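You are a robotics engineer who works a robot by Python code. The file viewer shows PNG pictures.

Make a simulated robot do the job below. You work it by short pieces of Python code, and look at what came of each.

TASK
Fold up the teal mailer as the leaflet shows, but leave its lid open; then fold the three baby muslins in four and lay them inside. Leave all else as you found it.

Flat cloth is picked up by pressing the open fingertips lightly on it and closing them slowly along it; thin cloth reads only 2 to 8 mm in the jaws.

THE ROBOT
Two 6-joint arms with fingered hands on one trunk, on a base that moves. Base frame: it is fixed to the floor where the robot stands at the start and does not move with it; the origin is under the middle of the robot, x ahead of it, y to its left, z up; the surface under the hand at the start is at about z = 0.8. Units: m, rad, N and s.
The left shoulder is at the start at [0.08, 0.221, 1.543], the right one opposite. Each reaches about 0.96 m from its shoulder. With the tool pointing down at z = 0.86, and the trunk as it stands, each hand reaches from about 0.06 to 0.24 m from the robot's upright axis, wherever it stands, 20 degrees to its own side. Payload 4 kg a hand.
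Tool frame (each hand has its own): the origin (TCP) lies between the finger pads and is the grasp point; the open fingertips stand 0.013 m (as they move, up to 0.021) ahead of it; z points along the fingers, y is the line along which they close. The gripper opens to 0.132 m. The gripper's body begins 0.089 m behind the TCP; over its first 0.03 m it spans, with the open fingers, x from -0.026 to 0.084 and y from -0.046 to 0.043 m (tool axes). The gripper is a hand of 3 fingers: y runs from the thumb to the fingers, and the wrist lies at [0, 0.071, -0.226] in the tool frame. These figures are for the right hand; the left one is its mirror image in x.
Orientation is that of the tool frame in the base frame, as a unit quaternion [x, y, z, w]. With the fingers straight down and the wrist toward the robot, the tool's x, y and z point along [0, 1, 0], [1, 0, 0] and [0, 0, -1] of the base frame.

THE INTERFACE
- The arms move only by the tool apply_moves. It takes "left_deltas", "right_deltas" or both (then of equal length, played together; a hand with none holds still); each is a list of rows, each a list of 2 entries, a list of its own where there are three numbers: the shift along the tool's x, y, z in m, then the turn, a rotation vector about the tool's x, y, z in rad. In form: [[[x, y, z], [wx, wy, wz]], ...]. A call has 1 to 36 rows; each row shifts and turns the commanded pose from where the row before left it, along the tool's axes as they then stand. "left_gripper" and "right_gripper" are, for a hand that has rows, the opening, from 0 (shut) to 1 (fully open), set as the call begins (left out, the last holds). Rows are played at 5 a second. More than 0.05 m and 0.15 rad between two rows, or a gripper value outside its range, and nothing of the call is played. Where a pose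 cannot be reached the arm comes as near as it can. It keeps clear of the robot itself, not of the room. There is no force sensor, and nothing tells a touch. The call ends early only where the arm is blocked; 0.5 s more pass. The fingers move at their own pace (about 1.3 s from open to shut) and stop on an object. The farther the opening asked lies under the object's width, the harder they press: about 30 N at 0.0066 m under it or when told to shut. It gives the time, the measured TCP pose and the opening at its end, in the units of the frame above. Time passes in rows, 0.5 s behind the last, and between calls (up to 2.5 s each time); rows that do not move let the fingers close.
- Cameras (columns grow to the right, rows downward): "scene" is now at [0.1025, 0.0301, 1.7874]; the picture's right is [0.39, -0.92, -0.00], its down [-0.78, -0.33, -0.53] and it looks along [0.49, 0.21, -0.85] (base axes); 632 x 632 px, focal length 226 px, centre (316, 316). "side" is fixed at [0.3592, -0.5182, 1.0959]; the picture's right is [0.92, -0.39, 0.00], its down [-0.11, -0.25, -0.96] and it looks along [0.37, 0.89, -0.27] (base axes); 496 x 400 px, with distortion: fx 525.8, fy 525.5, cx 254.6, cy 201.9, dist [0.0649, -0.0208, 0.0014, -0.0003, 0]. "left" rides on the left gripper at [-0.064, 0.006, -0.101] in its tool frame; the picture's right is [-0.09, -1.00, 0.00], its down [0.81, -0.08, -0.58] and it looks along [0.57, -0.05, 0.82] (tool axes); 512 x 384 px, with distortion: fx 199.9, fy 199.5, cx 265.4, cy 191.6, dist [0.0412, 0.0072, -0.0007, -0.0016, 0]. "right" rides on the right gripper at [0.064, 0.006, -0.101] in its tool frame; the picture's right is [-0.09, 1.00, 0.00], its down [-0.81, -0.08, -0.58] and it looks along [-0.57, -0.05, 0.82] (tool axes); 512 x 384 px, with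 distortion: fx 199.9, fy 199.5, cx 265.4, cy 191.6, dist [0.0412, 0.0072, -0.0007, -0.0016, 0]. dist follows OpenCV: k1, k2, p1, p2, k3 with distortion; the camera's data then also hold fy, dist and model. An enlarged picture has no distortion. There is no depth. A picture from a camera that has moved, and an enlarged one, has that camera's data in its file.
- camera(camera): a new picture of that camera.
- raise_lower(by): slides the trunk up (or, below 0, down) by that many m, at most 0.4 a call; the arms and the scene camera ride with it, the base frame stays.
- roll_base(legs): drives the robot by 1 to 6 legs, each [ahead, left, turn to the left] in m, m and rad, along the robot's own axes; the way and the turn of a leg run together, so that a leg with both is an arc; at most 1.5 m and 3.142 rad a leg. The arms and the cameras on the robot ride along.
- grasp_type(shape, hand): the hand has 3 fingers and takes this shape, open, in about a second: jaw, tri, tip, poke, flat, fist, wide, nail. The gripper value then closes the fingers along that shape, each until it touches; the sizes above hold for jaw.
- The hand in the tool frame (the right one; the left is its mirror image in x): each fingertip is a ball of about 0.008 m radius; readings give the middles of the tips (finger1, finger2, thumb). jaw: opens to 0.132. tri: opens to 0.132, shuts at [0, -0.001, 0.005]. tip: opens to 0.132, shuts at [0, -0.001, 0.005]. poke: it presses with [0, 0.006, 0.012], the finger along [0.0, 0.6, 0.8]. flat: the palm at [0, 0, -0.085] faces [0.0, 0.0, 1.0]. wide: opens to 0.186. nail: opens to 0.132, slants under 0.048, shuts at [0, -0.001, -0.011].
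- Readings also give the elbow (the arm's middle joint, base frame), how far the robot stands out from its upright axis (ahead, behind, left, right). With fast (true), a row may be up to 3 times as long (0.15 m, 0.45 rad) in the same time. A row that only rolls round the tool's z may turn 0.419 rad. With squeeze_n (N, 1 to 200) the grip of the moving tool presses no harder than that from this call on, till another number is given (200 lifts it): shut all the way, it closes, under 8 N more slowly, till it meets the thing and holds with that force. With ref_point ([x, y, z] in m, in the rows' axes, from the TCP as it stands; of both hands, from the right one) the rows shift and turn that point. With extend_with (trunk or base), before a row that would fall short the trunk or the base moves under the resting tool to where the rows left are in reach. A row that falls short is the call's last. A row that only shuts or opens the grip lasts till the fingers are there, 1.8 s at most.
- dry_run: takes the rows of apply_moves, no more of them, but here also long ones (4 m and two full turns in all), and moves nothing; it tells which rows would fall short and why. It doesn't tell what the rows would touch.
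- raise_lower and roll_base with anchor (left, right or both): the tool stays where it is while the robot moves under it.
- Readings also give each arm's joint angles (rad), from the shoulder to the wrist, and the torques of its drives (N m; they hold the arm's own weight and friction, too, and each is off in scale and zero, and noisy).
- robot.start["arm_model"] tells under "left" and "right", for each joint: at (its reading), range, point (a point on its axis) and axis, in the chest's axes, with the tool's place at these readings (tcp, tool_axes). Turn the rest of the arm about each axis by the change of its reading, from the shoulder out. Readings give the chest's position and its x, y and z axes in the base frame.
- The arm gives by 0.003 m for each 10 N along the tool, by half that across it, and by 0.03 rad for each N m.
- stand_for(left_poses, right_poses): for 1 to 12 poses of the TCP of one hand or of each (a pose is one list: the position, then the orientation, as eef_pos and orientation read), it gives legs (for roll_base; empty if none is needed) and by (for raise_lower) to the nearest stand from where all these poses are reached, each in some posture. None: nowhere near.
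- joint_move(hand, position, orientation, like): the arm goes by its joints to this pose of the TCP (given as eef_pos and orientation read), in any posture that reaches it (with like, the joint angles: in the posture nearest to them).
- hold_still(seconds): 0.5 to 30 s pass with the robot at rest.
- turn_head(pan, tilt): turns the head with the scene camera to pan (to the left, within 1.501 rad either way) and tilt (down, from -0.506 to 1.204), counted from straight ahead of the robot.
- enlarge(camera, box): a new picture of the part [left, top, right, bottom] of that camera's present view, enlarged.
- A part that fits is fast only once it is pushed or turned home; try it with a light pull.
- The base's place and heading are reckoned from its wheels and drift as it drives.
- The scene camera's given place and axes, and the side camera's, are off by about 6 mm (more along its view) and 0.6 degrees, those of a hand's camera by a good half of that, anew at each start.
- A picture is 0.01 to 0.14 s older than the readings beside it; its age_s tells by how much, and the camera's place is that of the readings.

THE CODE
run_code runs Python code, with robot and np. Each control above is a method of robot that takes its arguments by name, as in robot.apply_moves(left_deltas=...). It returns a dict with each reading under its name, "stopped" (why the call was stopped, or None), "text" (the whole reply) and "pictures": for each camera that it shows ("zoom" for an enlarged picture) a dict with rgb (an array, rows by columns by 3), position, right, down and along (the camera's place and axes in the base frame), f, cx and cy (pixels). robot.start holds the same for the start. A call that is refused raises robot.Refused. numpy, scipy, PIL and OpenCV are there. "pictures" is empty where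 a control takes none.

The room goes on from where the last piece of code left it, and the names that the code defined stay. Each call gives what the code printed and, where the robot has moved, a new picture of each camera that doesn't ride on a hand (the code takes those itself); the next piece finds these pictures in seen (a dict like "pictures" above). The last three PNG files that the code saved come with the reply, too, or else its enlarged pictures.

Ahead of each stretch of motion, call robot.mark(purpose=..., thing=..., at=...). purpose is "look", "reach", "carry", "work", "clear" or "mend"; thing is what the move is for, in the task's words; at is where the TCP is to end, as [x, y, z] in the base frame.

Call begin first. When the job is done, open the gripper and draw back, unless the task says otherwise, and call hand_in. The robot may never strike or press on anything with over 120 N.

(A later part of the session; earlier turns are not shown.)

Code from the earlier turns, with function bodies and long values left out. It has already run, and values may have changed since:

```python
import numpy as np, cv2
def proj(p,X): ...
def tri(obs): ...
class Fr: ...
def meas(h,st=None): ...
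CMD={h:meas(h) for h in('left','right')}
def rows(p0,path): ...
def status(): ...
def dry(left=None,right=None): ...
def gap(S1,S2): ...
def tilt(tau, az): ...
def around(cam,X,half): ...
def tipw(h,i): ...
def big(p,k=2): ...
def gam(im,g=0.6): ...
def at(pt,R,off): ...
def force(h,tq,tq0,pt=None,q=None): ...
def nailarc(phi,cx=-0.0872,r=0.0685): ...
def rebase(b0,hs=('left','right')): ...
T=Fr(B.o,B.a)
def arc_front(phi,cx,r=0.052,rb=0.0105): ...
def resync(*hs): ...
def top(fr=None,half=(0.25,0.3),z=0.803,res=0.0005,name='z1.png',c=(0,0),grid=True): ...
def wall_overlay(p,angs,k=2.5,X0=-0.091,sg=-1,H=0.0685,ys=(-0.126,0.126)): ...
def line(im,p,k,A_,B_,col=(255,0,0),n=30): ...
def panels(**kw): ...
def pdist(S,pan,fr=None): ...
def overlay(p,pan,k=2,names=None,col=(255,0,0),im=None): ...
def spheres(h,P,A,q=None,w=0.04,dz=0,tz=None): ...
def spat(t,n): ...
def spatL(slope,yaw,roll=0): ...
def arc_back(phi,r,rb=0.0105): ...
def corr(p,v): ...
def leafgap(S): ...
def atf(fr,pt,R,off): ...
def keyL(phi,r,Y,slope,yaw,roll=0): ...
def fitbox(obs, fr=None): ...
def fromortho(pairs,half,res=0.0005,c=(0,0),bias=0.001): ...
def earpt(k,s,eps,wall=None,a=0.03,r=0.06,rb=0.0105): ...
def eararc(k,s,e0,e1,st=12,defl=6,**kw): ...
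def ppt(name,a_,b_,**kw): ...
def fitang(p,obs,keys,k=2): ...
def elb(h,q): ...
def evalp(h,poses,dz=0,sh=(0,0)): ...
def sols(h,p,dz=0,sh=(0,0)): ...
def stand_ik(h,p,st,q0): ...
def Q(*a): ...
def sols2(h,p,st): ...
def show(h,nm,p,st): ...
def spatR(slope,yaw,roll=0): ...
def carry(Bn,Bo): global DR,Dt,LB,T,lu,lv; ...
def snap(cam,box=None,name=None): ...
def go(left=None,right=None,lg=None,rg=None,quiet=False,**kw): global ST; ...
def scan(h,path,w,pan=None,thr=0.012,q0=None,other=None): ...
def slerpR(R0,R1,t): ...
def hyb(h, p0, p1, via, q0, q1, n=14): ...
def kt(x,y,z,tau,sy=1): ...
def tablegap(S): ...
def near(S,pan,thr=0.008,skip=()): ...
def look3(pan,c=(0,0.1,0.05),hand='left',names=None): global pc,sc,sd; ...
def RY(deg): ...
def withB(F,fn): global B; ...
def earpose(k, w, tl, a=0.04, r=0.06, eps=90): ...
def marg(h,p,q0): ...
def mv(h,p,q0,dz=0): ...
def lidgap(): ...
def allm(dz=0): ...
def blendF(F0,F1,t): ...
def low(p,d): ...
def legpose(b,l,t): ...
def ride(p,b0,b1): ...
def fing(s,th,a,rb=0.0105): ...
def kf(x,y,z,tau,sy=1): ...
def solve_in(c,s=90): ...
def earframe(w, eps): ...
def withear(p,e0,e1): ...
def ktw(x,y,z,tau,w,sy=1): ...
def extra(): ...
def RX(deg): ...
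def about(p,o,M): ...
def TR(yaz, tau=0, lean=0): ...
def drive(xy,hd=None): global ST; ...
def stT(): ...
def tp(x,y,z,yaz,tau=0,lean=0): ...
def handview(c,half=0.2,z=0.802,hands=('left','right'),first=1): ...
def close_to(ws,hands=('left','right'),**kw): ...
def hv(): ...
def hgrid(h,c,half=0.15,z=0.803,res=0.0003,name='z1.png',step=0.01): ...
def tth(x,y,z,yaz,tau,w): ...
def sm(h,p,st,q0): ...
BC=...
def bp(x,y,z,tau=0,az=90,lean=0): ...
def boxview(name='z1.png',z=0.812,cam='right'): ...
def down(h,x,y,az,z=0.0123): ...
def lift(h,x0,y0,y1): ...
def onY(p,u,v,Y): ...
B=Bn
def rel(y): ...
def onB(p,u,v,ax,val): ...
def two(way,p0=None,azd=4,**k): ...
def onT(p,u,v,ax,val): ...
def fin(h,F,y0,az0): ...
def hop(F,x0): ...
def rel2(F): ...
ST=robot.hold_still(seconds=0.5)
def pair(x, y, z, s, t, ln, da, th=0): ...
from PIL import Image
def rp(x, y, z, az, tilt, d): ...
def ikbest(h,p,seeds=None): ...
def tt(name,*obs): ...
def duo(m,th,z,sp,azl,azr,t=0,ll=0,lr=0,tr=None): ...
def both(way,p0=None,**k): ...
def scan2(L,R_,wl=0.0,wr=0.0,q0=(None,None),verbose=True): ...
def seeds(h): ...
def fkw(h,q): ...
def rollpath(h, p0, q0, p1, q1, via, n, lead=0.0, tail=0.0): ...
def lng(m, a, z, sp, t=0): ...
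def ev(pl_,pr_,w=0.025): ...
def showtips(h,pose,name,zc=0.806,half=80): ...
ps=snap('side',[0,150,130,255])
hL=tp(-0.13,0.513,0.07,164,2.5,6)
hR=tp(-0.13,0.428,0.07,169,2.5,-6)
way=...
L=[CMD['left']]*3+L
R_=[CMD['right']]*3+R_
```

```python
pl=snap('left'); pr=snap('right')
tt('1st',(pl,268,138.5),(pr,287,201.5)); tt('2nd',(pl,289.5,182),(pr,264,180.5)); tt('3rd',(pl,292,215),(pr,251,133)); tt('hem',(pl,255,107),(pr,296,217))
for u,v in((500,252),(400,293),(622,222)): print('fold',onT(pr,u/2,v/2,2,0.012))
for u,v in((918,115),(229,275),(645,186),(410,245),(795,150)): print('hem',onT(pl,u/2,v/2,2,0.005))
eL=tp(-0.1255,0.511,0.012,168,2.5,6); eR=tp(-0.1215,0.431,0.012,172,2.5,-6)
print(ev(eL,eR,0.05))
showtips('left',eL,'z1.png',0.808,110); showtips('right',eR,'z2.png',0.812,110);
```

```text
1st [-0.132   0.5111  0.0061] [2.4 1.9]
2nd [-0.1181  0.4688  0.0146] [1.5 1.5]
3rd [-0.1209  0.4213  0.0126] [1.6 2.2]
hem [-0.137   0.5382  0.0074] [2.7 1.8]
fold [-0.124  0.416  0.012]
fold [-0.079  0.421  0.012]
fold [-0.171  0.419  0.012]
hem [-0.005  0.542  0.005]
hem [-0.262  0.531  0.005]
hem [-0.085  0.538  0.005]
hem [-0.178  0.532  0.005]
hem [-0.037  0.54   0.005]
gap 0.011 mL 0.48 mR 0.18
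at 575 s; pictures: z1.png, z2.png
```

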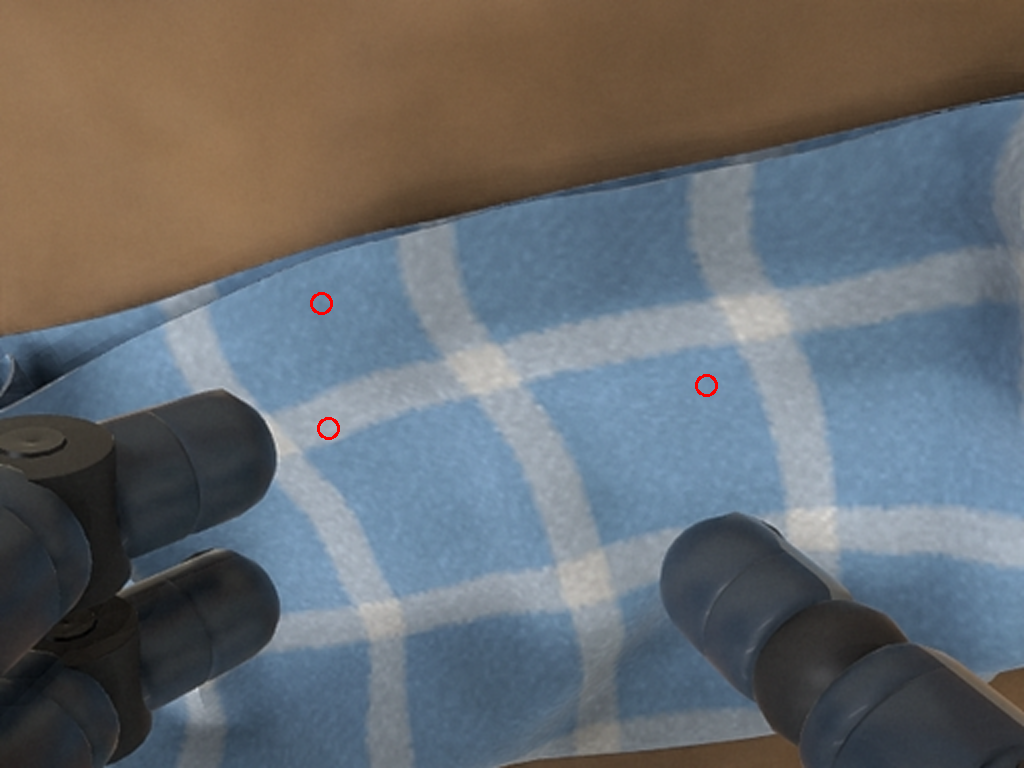

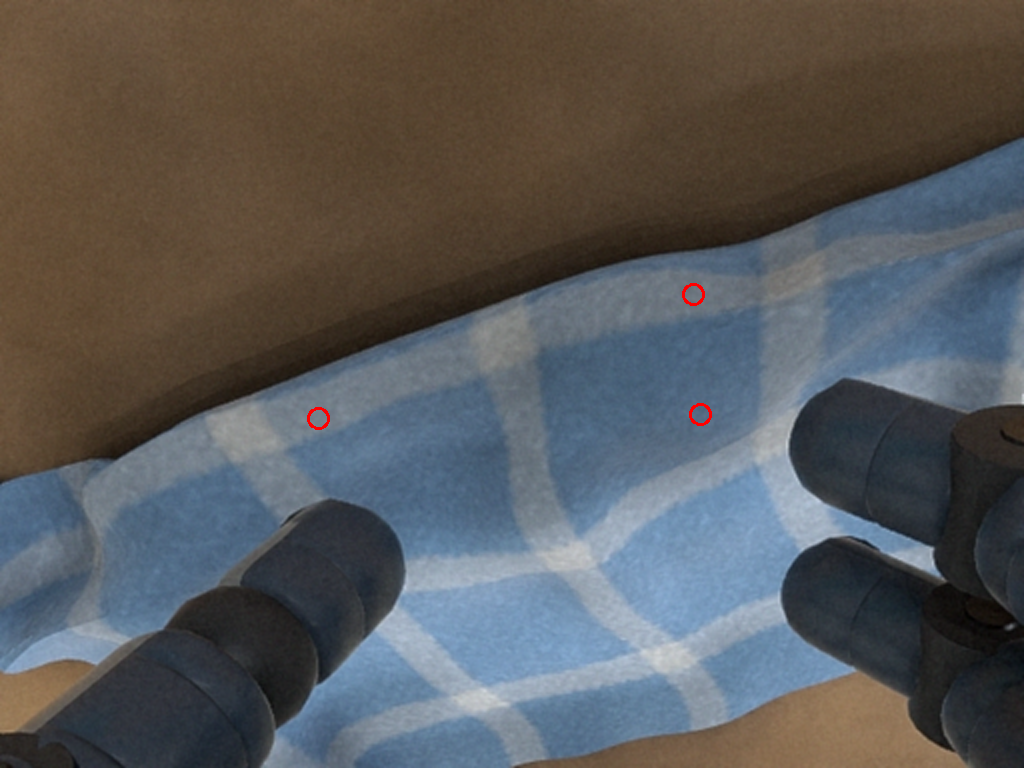

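```python
eL=tp(-0.131,0.514,0.0135,171,2.6,6.5); eR=tp(-0.1225,0.4335,0.0135,172.5,2.5,-6); print(ev(eL,eR,0.05))
L,R_=both([(tp(-0.131,0.514,0.04,171,2.6,6.5),tp(-0.1225,0.4335,0.04,172.5,2.5,-6)),(eL,eR)],ds=0.016,blend=0.01)
txt=robot.dry_run(left_deltas=rows(CMD['left'],L),right_deltas=rows(CMD['right'],R_))['text']; print(txt)
if txt.startswith('every row'):
    robot.mark(purpose='reach',thing='blue muslin',at=eR[0].tolist())
    go(L,R_,quiet=True); stT()
    go([eL]*10,[eR]*10,lg=0,rg=0,squeeze_n=30,quiet=True); stT(); hv()
    ps=snap('side',[0,150,130,255]); Image.fromarray(big({'rgb':gam(ps['rgb'],0.8)},2)).save('z3.png')
```

```text
gap 0.011 mL 0.55 mR 0.17
every row is in reach
left fingertips at the last pose, as now bent (base frame): [[0.291, 0.574, 0.809], [0.295, 0.55, 0.811], [0.359, 0.575, 0.808]]
right fingertips at the last pose, as now bent (base frame): [[0.332, 0.478, 0.809], [0.327, 0.502, 0.811], [0.396, 0.505, 0.808]]
l tcp [-0.1293  0.5136  0.0161] off mm [ 0.7 -0.4  3.6] rot [ 0.002 -0.009 -0.003] w 0.0508 tips [[-0.1603, 0.5299, 0.011], [-0.1648, 0.5064, 0.0138], [-0.0969, 0.5075, 0.0106]]
   q [-0.674, 0.183, 0.0, 1.271, -0.312, -0.845, -2.45] tq [-0.6, 9.56, 0.15, 4.67, -0.14, -0.01, -0.14]
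r tcp [-0.1213  0.4336  0.0168] off mm [0.2 0.1 4.3] rot [ 0.003 -0.007  0.   ] w 0.0502 tips [[-0.1556, 0.4269, 0.011], [-0.1528, 0.4494, 0.0132], [-0.087, 0.4298, 0.0125]]
   q [-0.105, -0.079, 0.0, 1.58, -0.082, -0.836, -2.833] tq [-1.08, 5.22, -1.12, 4.39, -0.03, -0.01, 0.01]
t 576.3 stopped None
l tcp [-0.1296  0.5134  0.0171] off mm [ 0.4 -0.6  4.6] rot [ 0.003 -0.004 -0.003] w 0.0 tips [[-0.1372, 0.5262, 0.0106], [-0.1357, 0.5014, 0.0121], [-0.1176, 0.5113, 0.0113]]
   q [-0.674, 0.185, 0.0, 1.272, -0.307, -0.852, -2.454] tq [-0.63, 9.72, 0.24, 4.35, -0.39, 0.17, -0.3]
r tcp [-0.122   0.4343  0.0172] off mm [-0.5  0.8  4.7] rot [ 0.006  0.    -0.   ] w 0.0 tips [[-0.1347, 0.425, 0.0109], [-0.1249, 0.4479, 0.0113], [-0.1094, 0.4333, 0.0119]]
   q [-0.105, -0.075, 0.0, 1.58, -0.08, -0.843, -2.834] tq [-0.35, 7.2, -1.39, 4.61, -0.39, 0.44, -0.19]
t 579.0 stopped None
at 580 s; pictures: scene, side, z1.png, z2.png, z3.png
```

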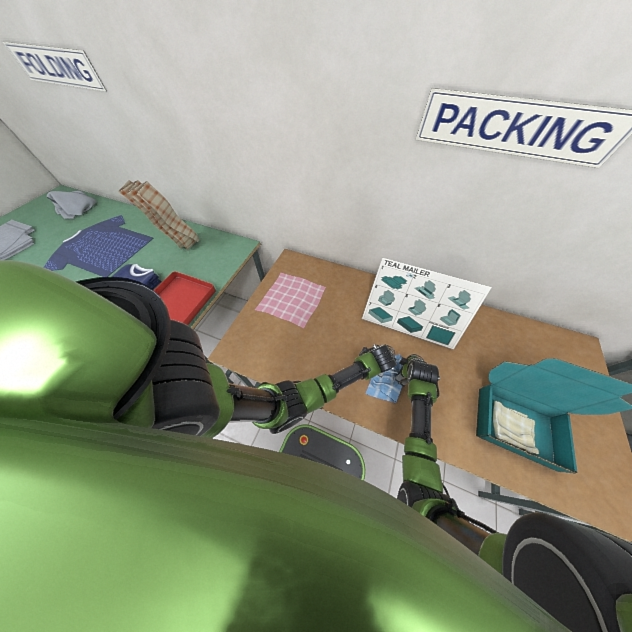

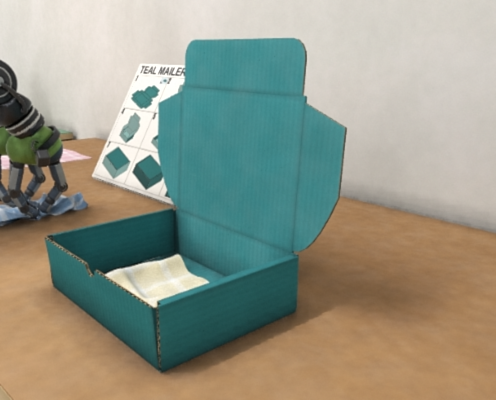

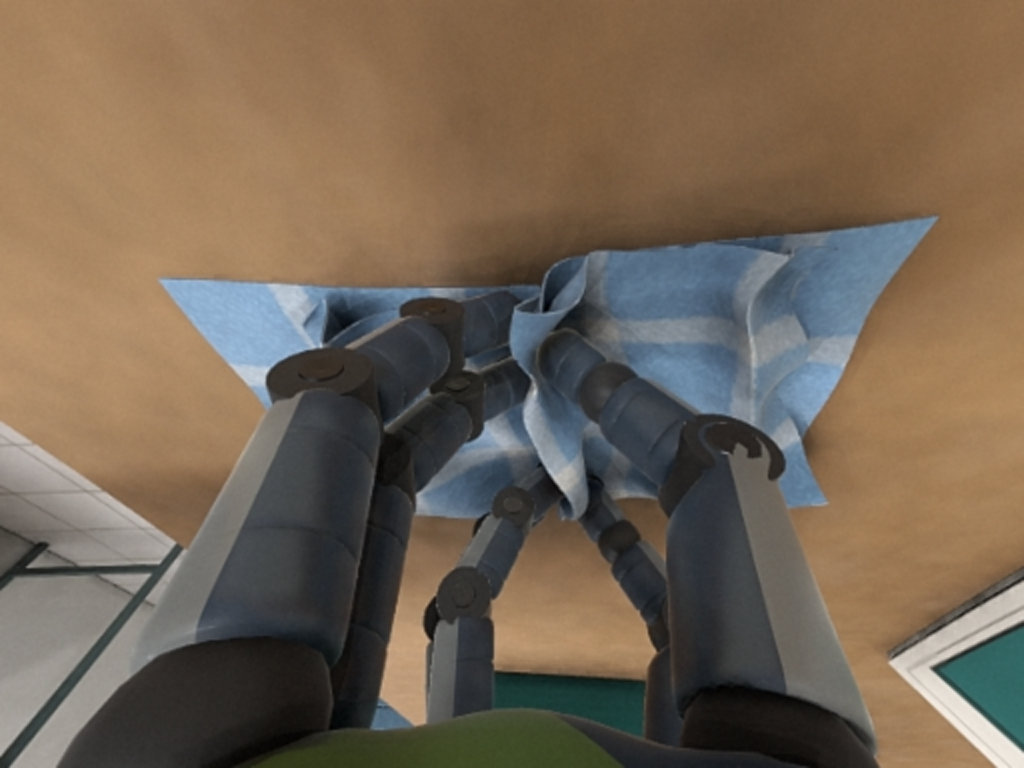

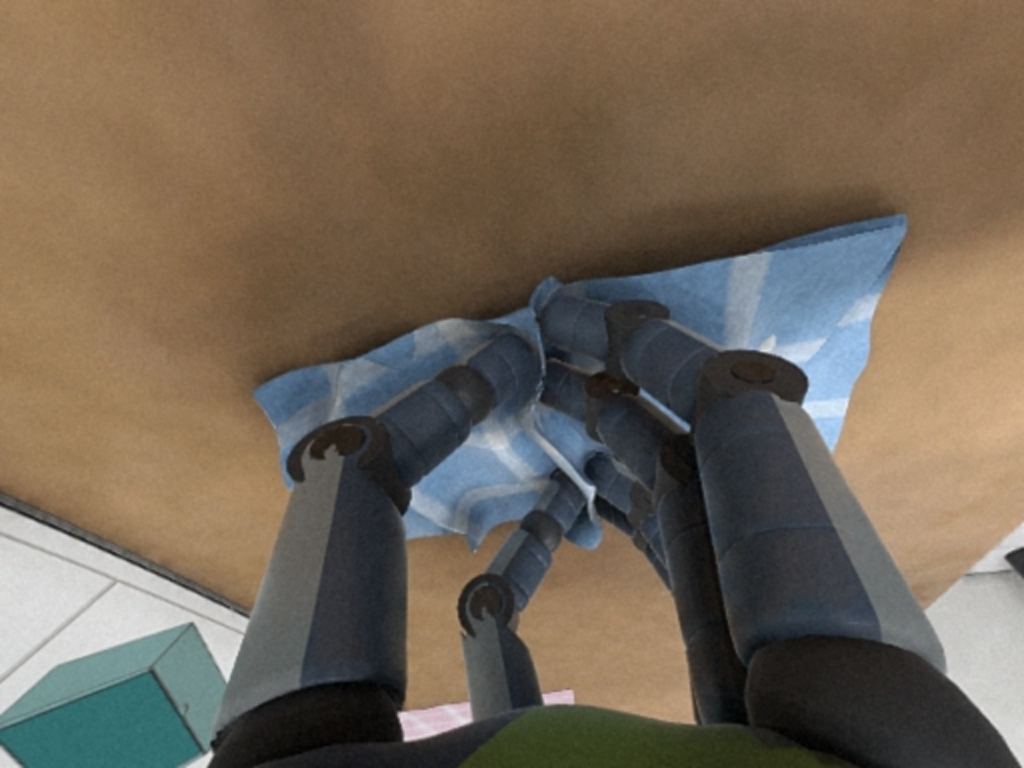

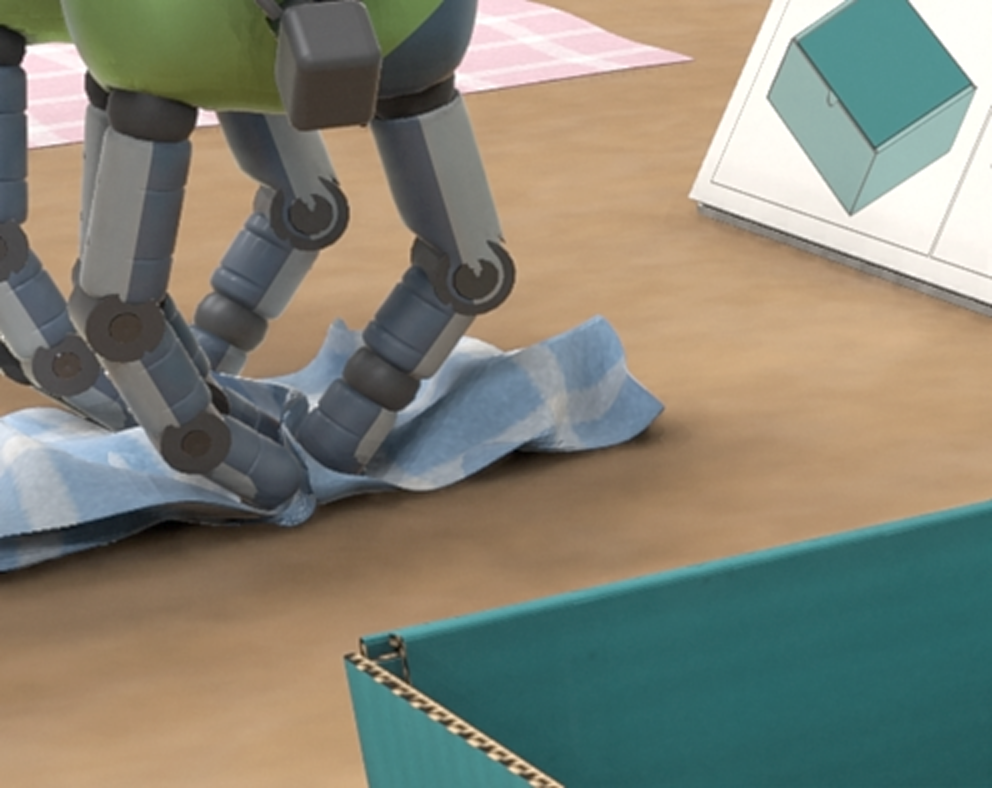

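```python
way=[(tp(-0.131,0.514,0.05,170,2,6.5),tp(-0.1235,0.4335,0.05,172,2,-6)),(tp(-0.128,0.514,0.17,168,0,6.5),tp(-0.124,0.432,0.17,170,0,-6.5))]
L,R_=both(way,ds=0.025,blend=0.02); ql,qr=scan2(L,R_,0,0); 
txt=robot.dry_run(left_deltas=rows(CMD['left'],L),right_deltas=rows(CMD['right'],R_))['text']; print(txt[:60])
if txt.startswith('every row'):
    robot.mark(purpose='work',thing='blue muslin',at=way[-1][1][0].tolist())
    go(L,R_,quiet=True); stT()
    Image.fromarray(np.hstack([big(snap('left',[150,60,400,248]),1.5),big(snap('right',[130,60,380,248]),1.5)])).save('z1.png')
    pb=snap('scene',around('scene',T.p(-0.125,0.475,0.09),36)); Image.fromarray(big({'rgb':gam(pb['rgb'],0.8)},1.5)).save('z2.png')
    ps=snap('side',[0,80,130,225]); Image.fromarray(big({'rgb':gam(ps['rgb'],0.8)},2)).save('z3.png')
```

```text
left rows 8 err 0.0000 margin 0.36 jump 0.08 q end [-0.66  0.17  1.72 -0.22 -1.22 -2.64]
0 [-0.012  0.517  0.024]  table:9(#20)   other 0.011
1 [-0.012  0.517  0.046]    other 0.011
2 [-0.011  0.517  0.068]    other 0.012
3 [-0.011  0.517  0.091]    other 0.012
4 [-0.01   0.517  0.113]    other 0.013
5 [-0.01   0.517  0.135]    other 0.014
6 [-0.009  0.517  0.158]    other 0.014
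7 [-0.009  0.517  0.169]    other 0.015
right rows 8 err 0.0000 margin 0.17 jump 0.08 q end [-0.11 -0.08  2.02 -0.1  -1.24 -2.82]
0 [-0.001  0.437  0.024]  table:9(#10)   
 mL [0.53, 0.49, 0.46, 0.44, 0.41, 0.39, 0.37, 0.36]
 mR [0.17, 0.18, 0.18, 0.18, 0.18, 0.18, 0.19, 0.19]
 span [0.081, 0.081, 0.081, 0.081, 0.081, 0.082, 0.082, 0.082]
every row is in reach
left fingertips at the last pose, as n
l tcp [-0.1275  0.5131  0.17  ] off mm [-0.5 -0.9  1. ] rot [ 0.001 -0.002 -0.001] w 0.0006 tips [[-0.1317, 0.5262, 0.1651], [-0.1332, 0.5014, 0.166], [-0.1169, 0.5104, 0.1659]]
   q [-0.674, 0.161, 0.0, 1.747, -0.227, -1.232, -2.635] tq [-0.22, 12.76, 0.2, 7.32, -0.73, -0.11, -0.38]
r tcp [-0.1238  0.4328  0.1705] off mm [-0.8  0.8  1.5] rot [0.002 0.002 0.005] w 0.0003 tips [[-0.1311, 0.4226, 0.1662], [-0.1257, 0.4463, 0.1658], [-0.1132, 0.4323, 0.1671]]
   q [-0.113, -0.094, 0.0, 2.04, -0.099, -1.246, -2.82] tq [0.44, 8.93, -1.69, 7.21, -1.02, 0.55, -0.36]
t 581.8 stopped None
at 583 s; pictures: scene, side, z1.png, z2.png, z3.png
```

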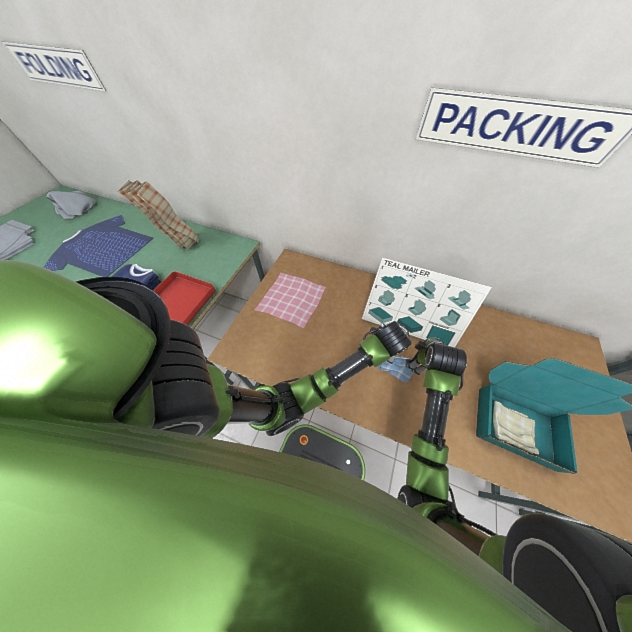

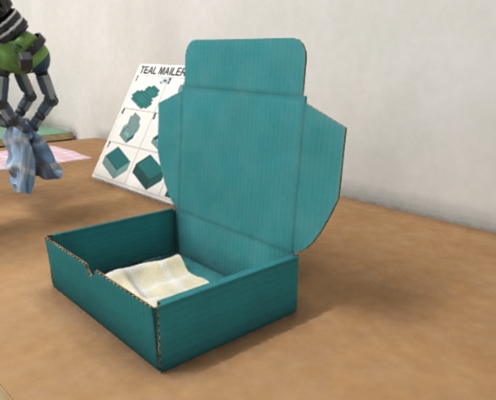

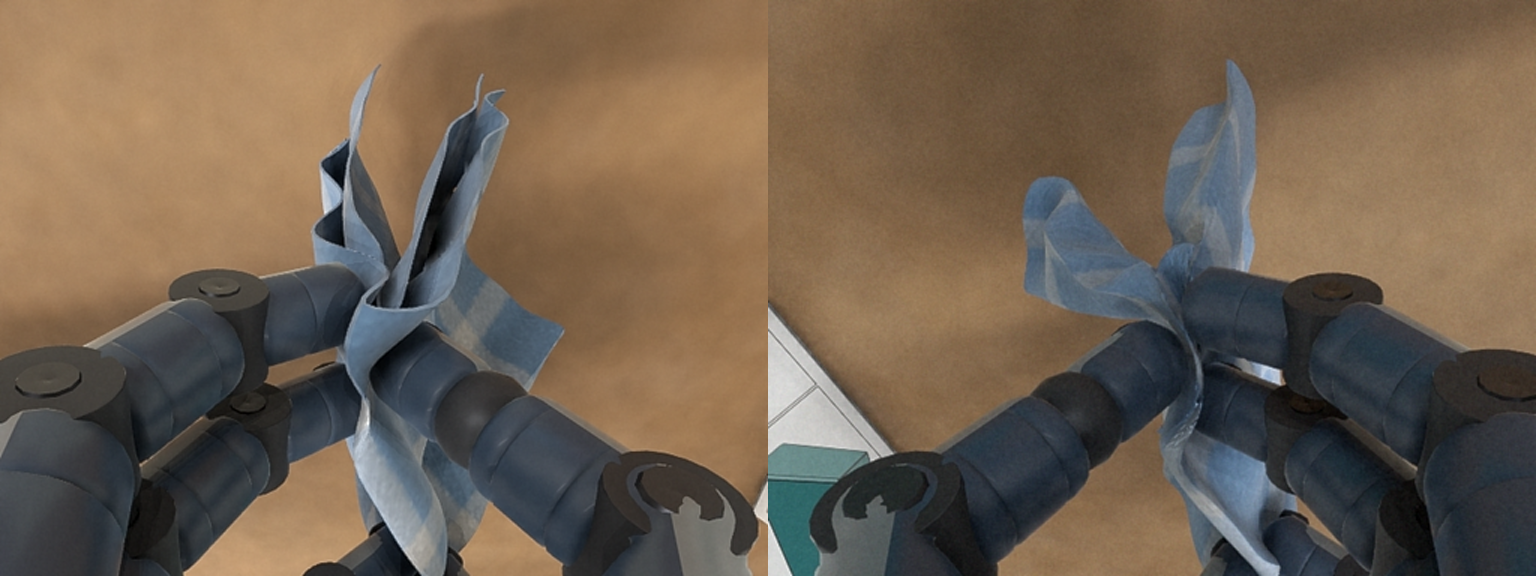

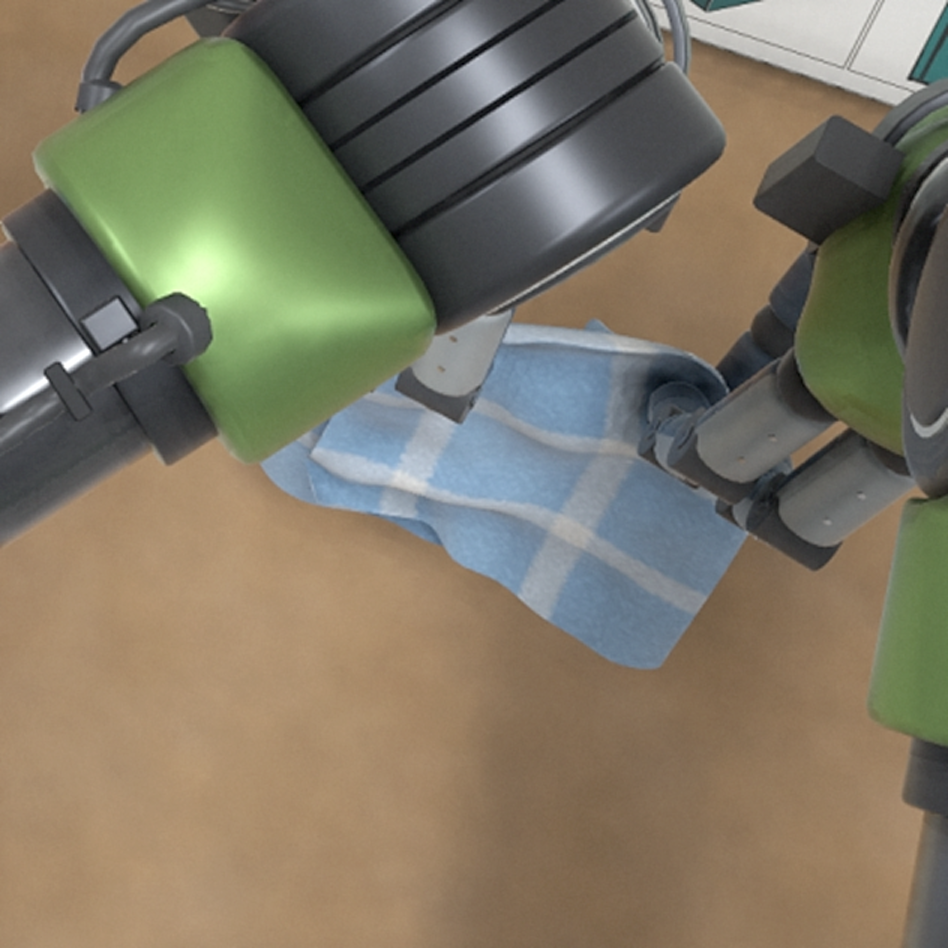

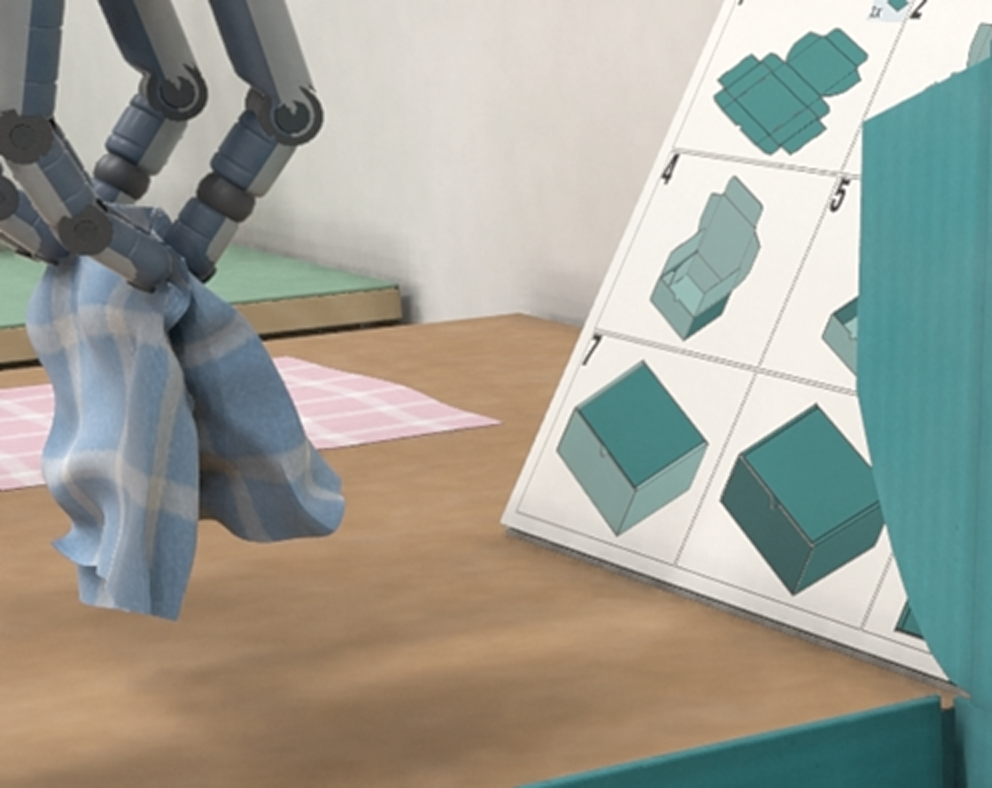

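```python
s=snap('scene'); pz=snap('scene',[455,455,575,575]); Image.fromarray(pz['rgb']).save('z1.png')
pan=panels()
def clr(h,p,w):
    d=pdist(spheres(h,*p,None,w),pan); k=min(d,key=lambda k:d[k][0]); return d[k][0],k
for t in(0,-10,-20):
    row=[]
    for z in(0.04,0.05,0.06,0.07,0.08):
        x=0.0
        while x>-0.09 and min(clr('right',bp(x-0.002,-0.075,z,t,172,-6.5),0.02)[0],clr('left',bp(x-0.002,0.006,z,t,170,6.5),0.02)[0])>0.004: x-=0.002
        row.append((z,round(x,3)))
    print(t,row)
for t in(-10,-20):
    print(t,[(x,[round(clr(h,bp(x,y,0.15,t,171,ln),0)[0],3) for h,y,ln in(('left',0.006,6.5),('right',-0.075,-6.5))]) for x in(0.04,0.05,0.06,0.07)])
qL=np.array(ST['left_joint angles']); qR=np.array(ST['right_joint angles'])
for by in(0.09,0.03,-0.03):
    st=(0.0,by-0.601,0,0)
    print('base Y',by,[(sm('left',bp(x,0.006,z,t,170,6.5),st,qL),sm('right',bp(x,-0.075,z,t,172,-6.5),st,qR)) for x,z,t in((0,0.235,0),(0.06,0.15,-18),(-0.04,0.06,-12))])
```

```text
0 [(0.04, -0.032), (0.05, -0.04), (0.06, -0.046), (0.07, -0.054), (0.08, -0.062)]
-10 [(0.04, -0.026), (0.05, -0.026), (0.06, -0.036), (0.07, -0.046), (0.08, -0.058)]
-20 [(0.04, -0.02), (0.05, -0.022), (0.06, -0.024), (0.07, -0.034), (0.08, -0.052)]
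-10 [(0.04, [0.019, 0.02]), (0.05, [0.009, 0.01]), (0.06, [-0.001, 0.0]), (0.07, [-0.011, -0.01])]
-20 [(0.04, [0.027, 0.028]), (0.05, [0.017, 0.018]), (0.06, [0.007, 0.008]), (0.07, [-0.003, -0.001])]
base Y 0.09 [('0.33(q4 1.87)', '0.16(q4 2.19)'), ('0.48(q4 1.65)', '0.28(q4 1.93)'), ('0.72(q4 1.60)', '0.42(q4 1.88)')]
base Y 0.03 [('0.23(q4 1.98)', '0.31(q4 2.15)'), ('0.31(q4 1.76)', '0.50(q4 1.89)'), ('0.55(q4 1.71)', '0.73(q4 1.84)')]
base Y -0.03 [('0.11(q4 2.07)', '0.44(q4 2.09)'), ('0.11(q4 1.83)', '0.68(q4 1.83)'), ('0.32(q4 1.79)', '0.79(q4 1.78)')]
at 583 s; pictures: z1.png
```

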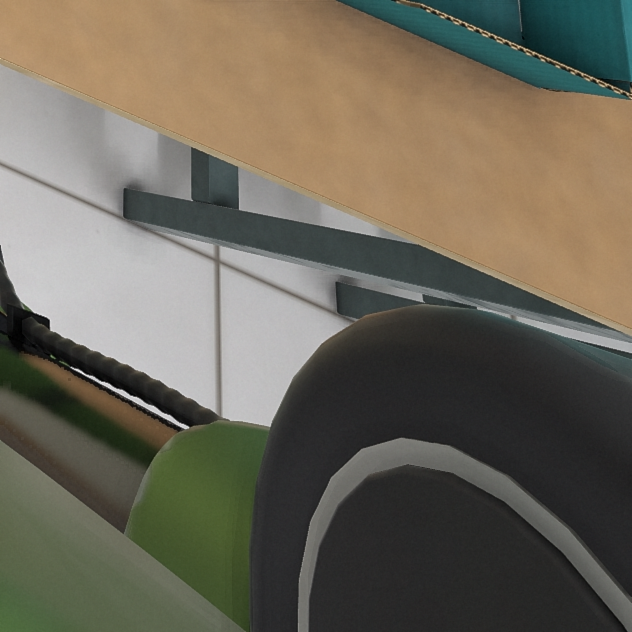

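```python
print(onT(pz,127,205,2,-0.8),onT(pz,215,205,2,-0.77),onT(pz,338,300,2,-0.8))
b=ST['robot x, y, heading']; print(T.inv(np.r_[b[:2],0.8]),b[2]-T.a)
way=[(tp(-0.14,0.514,0.235,169,0,6.5),tp(-0.138,0.432,0.235,170,0,-6.5))]
L,R_=both(way,ds=0.025); scan2(L,R_,0,0); dry(L,R_)
```

```text
[-0.289 -0.339 -0.8  ] [-0.254 -0.413 -0.77 ] [-0.287 -0.557 -0.8  ]
[-0.6145  0.6007  0.    ] -0.007001876402646934
left rows 4 err 0.0000 margin 0.35 jump 0.06 q end [-0.68  0.2   1.89 -0.23 -1.42 -2.65]
0 [-0.011  0.517  0.18 ]    other 0.015
1 [-0.015  0.517  0.202]    other 0.014
2 [-0.019  0.517  0.223]    other 0.014
3 [-0.021  0.517  0.234]    other 0.014
right rows 4 err 0.0000 margin 0.17 jump 0.07 q end [-0.12 -0.06  2.2  -0.1  -1.44 -2.83]
 mL [0.36, 0.36, 0.35, 0.35]
 mR [0.18, 0.18, 0.17, 0.17]
 span [0.082, 0.082, 0.082, 0.082]
every row is in reach
left fingertips at the last pose, as now bent (base frame): [[0.309, 0.576, 1.029], [0.316, 0.553, 1.03], [0.328, 0.567, 1.031]]
right fingertips at the last pose, as now bent (base frame): [[0.344, 0.477, 1.031], [0.341, 0.501, 1.031], [0.357, 0.492, 1.031]]
at 583 s; pictures: scene, side
```

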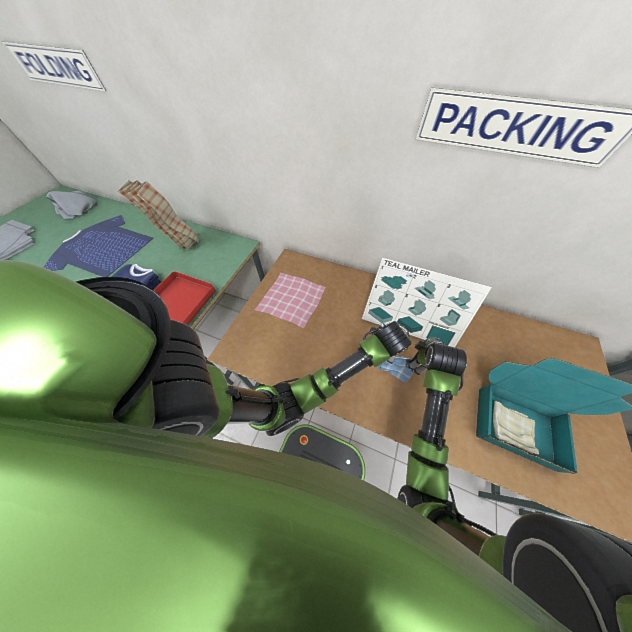

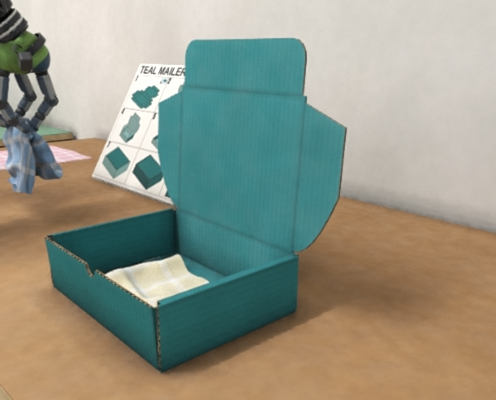

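```python
robot.mark(purpose='carry',thing='blue muslin',at=B.p(-0.005,-0.075,0.235).tolist())
go(L,R_,quiet=True)
drive((-0.6145,0.088),-0.007); status()
pb=snap('scene',around('scene',B.p(0,0,0.08),70)); im=big(pb,1.5).copy()
for c in BC+[(-0.0925,-0.1275,0)]:
    u,v=proj(pb,B.p(*c))*1.5; cv2.circle(im,(int(u),int(v)),4,(255,0,0),1)
Image.fromarray(im).save('z3.png'); hv()
```

```text
leg [ 0.004 -0.513  0.   ] stopped None base T [-0.613  0.1    0.   ] -0.008 t 587.2
left tcp [-0.006   0.0078  0.2346] off mm [-1. -0.  1.] rot [0. 0. 0.] w 0.0006
   tips [[-0.0107, 0.0207, 0.2298], [-0.0112, -0.0041, 0.2306], [0.0047, 0.0055, 0.2305]] tool [[-0.0124, 0.0068, 0.0035], [0.0121, 0.0031, 0.0054], [0.0, -0.011, 0.0041]]
   q [-0.691, 0.188, 0.0, 1.908, -0.234, -1.426, -2.651] tq [1.37, 11.82, 0.21, 7.08, -0.74, -0.01, -0.5]
right tcp [-0.0018 -0.0734  0.2354] off mm [-1. -0.  1.] rot [0. 0. 0.] w 0.0003
   tips [[-0.0088, -0.0837, 0.2311], [-0.0041, -0.0599, 0.2307], [0.0088, -0.0736, 0.232]] tool [[0.0117, 0.0055, 0.003], [-0.0124, 0.0042, 0.0062], [-0.0009, -0.0105, 0.0035]]
   q [-0.12, -0.063, 0.0, 2.213, -0.099, -1.452, -2.836] tq [0.2, 9.3, -1.32, 6.14, -1.1, 0.68, -0.35]
t 587.2 stopped None chest [0.0259, 0.0075, 1.4821] [0.0187, 0.0122, 0.35]
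at 588 s; pictures: scene, side, z3.png, z1.png, z2.png
```

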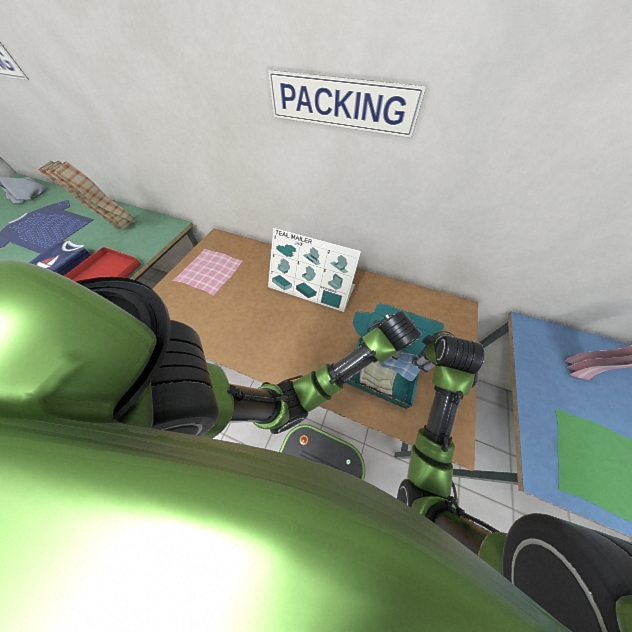

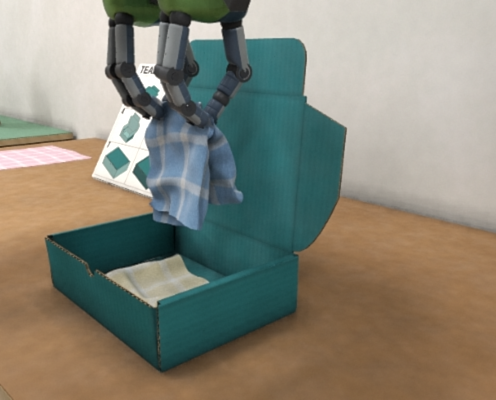

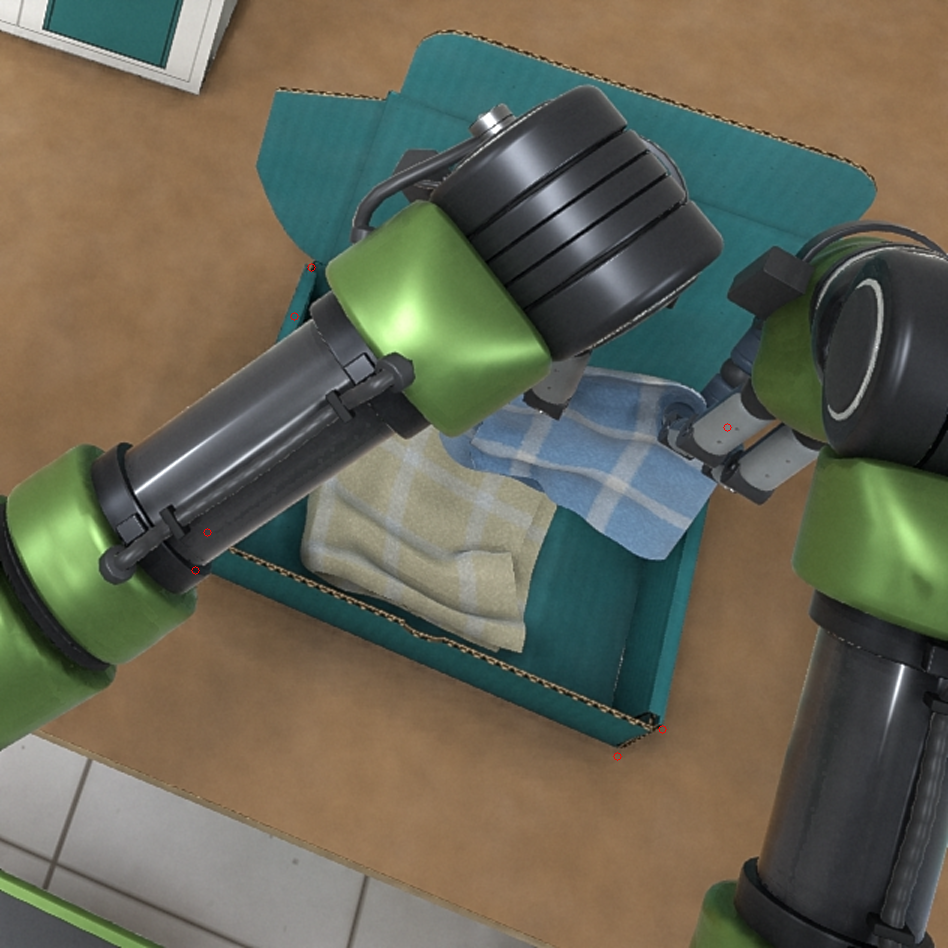

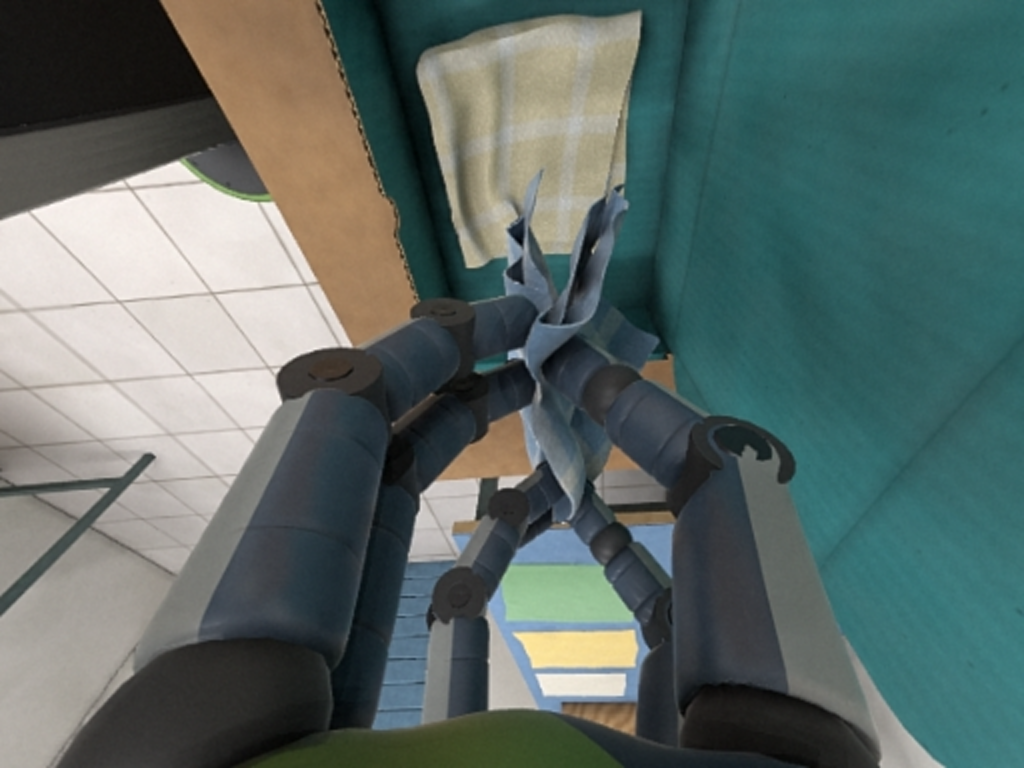

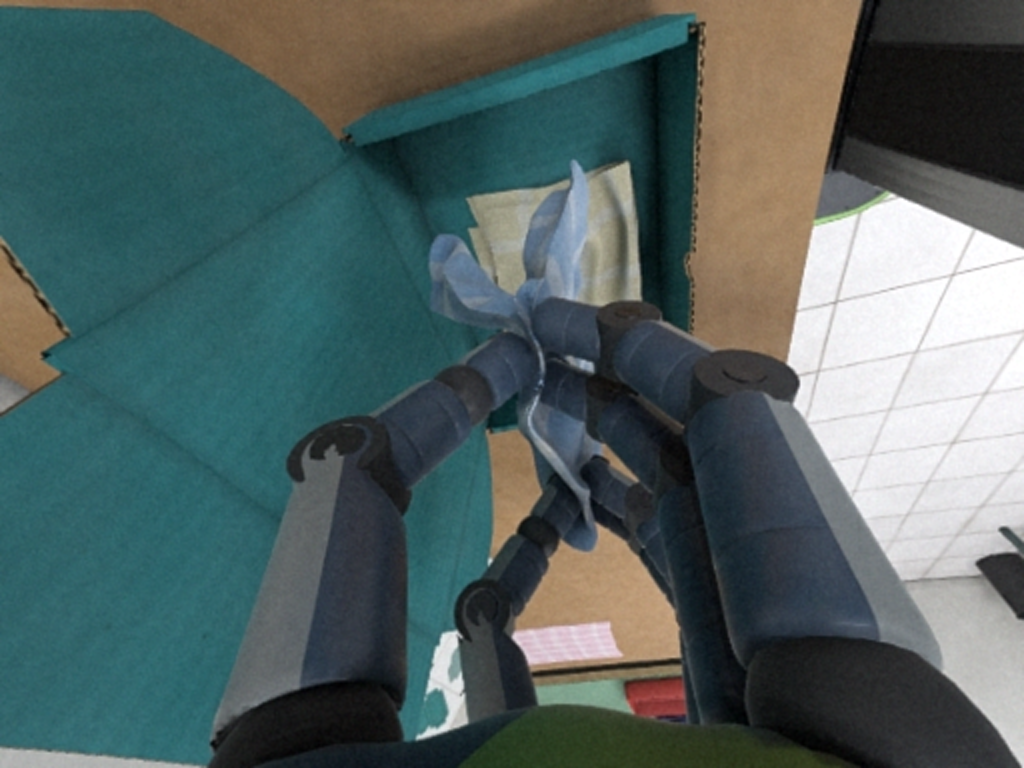

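```python
pl=snap('left'); pr=snap('right')
obs=[(pr,(-0.092,-0.1275,0.072),np.array([703,21])/2),(pr,(0.092,-0.1275,0.072),np.array([342,128])/2),(pr,(0.092,0.1275,0.072),np.array([487,432])/2),(pl,(0.092,-0.1275,0.072),np.array([673,353])/2)]
Bh=fitbox(obs)
Bs=fitbox([(pb,(0.092,0.1275,0.072),np.array([314,262])/1.5),(pb,(-0.092,-0.1275,0.072),np.array([660,724])/1.5),(pb,(-0.0925,-0.1275,0),np.array([618,747])/1.5)])
im=big(pr,2).copy()
for c in BC+[(-0.0925,-0.1275,0)]:
    u,v=proj(pr,Bh.p(*c))*2; cv2.circle(im,(int(u),int(v)),4,(255,0,0),1)
Image.fromarray(im).save('z1.png')
ps=snap('side',[120,80,290,250]); Image.fromarray(big({'rgb':gam(ps['rgb'],0.8)},2)).save('z2.png')
```

```text
shift [-0.0039  0.004  -0.0012] res [-3.  -0.2 -0.1  1.6  0.1  1.  -5.9  3.1]
shift [ 0.0041  0.0007 -0.0042] res [-0.4 -0.8  1.1 -1.1 -0.8  1.7]
at 588 s; pictures: z1.png, z2.png
```

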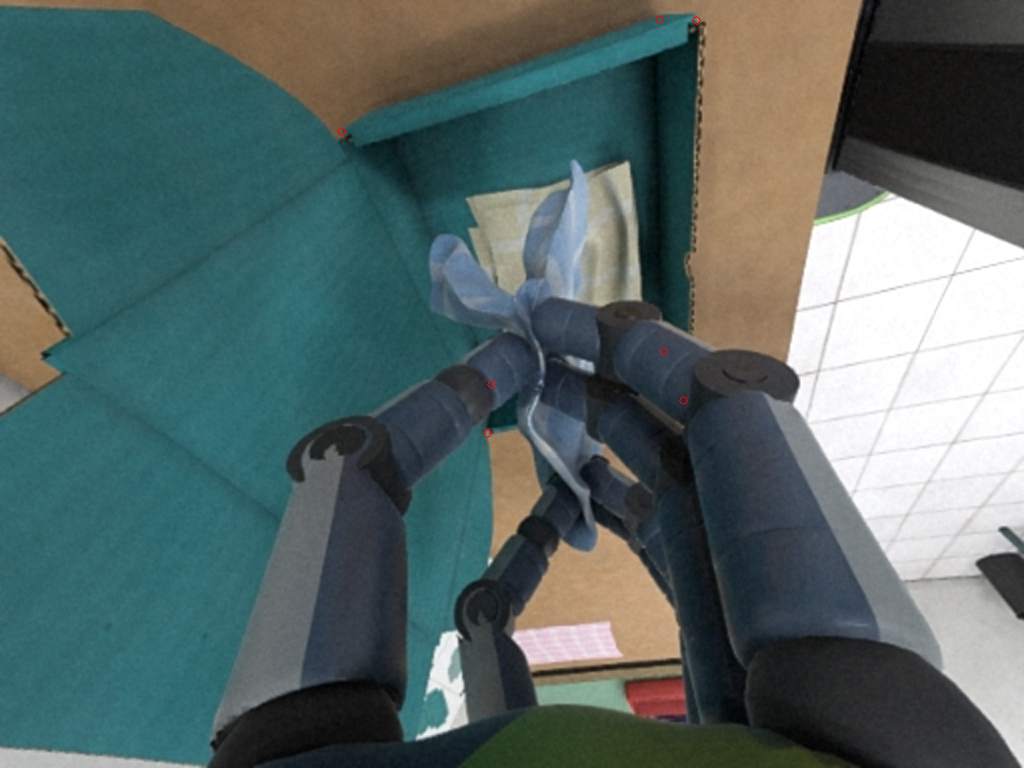

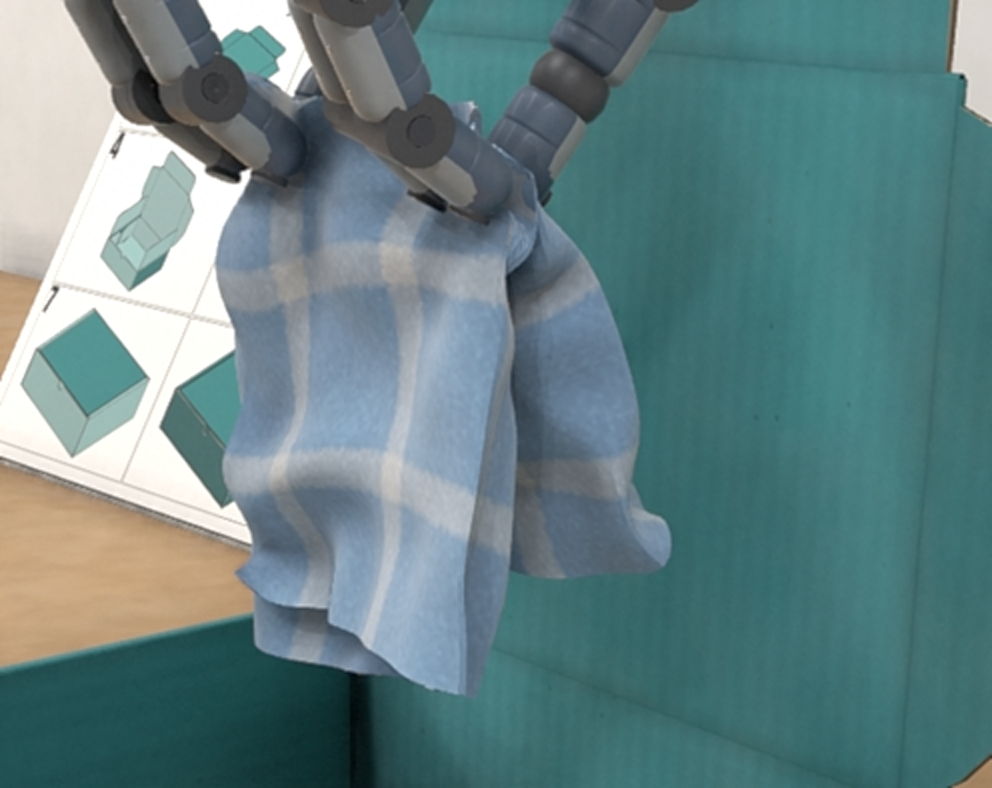

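```python
Bn=Fr(B.p(-0.002,0.003,0),B.a-0.002); carry(Bn,B); B=Bn
def tb(name,*obs):
    X,r=tri(list(obs)); print(name,B.inv(X).round(4),np.round(r,1)); return B.inv(X)
tb('near fold corner',(pr,287.5,80),(ps,237.5,347.5))
tb('far fold tip',(pr,222.5,117.5),(ps,332.5,280)); tb('far fold tip L',(pl,329,169),(ps,332.5,280))
tb('near hem corner',(pl,271,85),(ps,128.5,325))
tb('near outer corner',(pl,253,115),(ps,118,287))
for z in(0.105,0.115,0.125): print('far hem',onB(pl,311,93.5,2,z))
for u,v in((628,162),(468,199)): print('yellow',onB(pr,u/2,v/2,2,0.01))
for u,v in((640,12),(420,55),(468,267)): print('yellow',onB(pl,u/2,v/2,2,0.012))
print(B.inv(meas('left')[0]),B.inv(meas('right')[0]))
```

```text
near fold corner [-0.0249 -0.0993  0.1219] [3.4 6.9]
far fold tip [ 0.0418 -0.0868  0.1373] [4.3 7.8]
far fold tip L [ 0.0668 -0.0645  0.1278] [0.3 0.6]
near hem corner [0.0009 0.0249 0.0954] [1.6 3. ]
near outer corner [-0.0176  0.0055  0.1245] [0.3 0.6]
far hem [0.043 0.015 0.105]
far hem [0.041 0.018 0.115]
far hem [0.039 0.021 0.125]
yellow [-0.07  -0.059  0.01 ]
yellow [ 0.049 -0.063  0.01 ]
yellow [0.062 0.078 0.012]
yellow [-0.068  0.07   0.012]
yellow [-0.064 -0.065  0.012]
[-0.004   0.0048  0.2346] [ 0.0004 -0.0764  0.2354]
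at 588 s; pictures: none, as the robot has not moved
```

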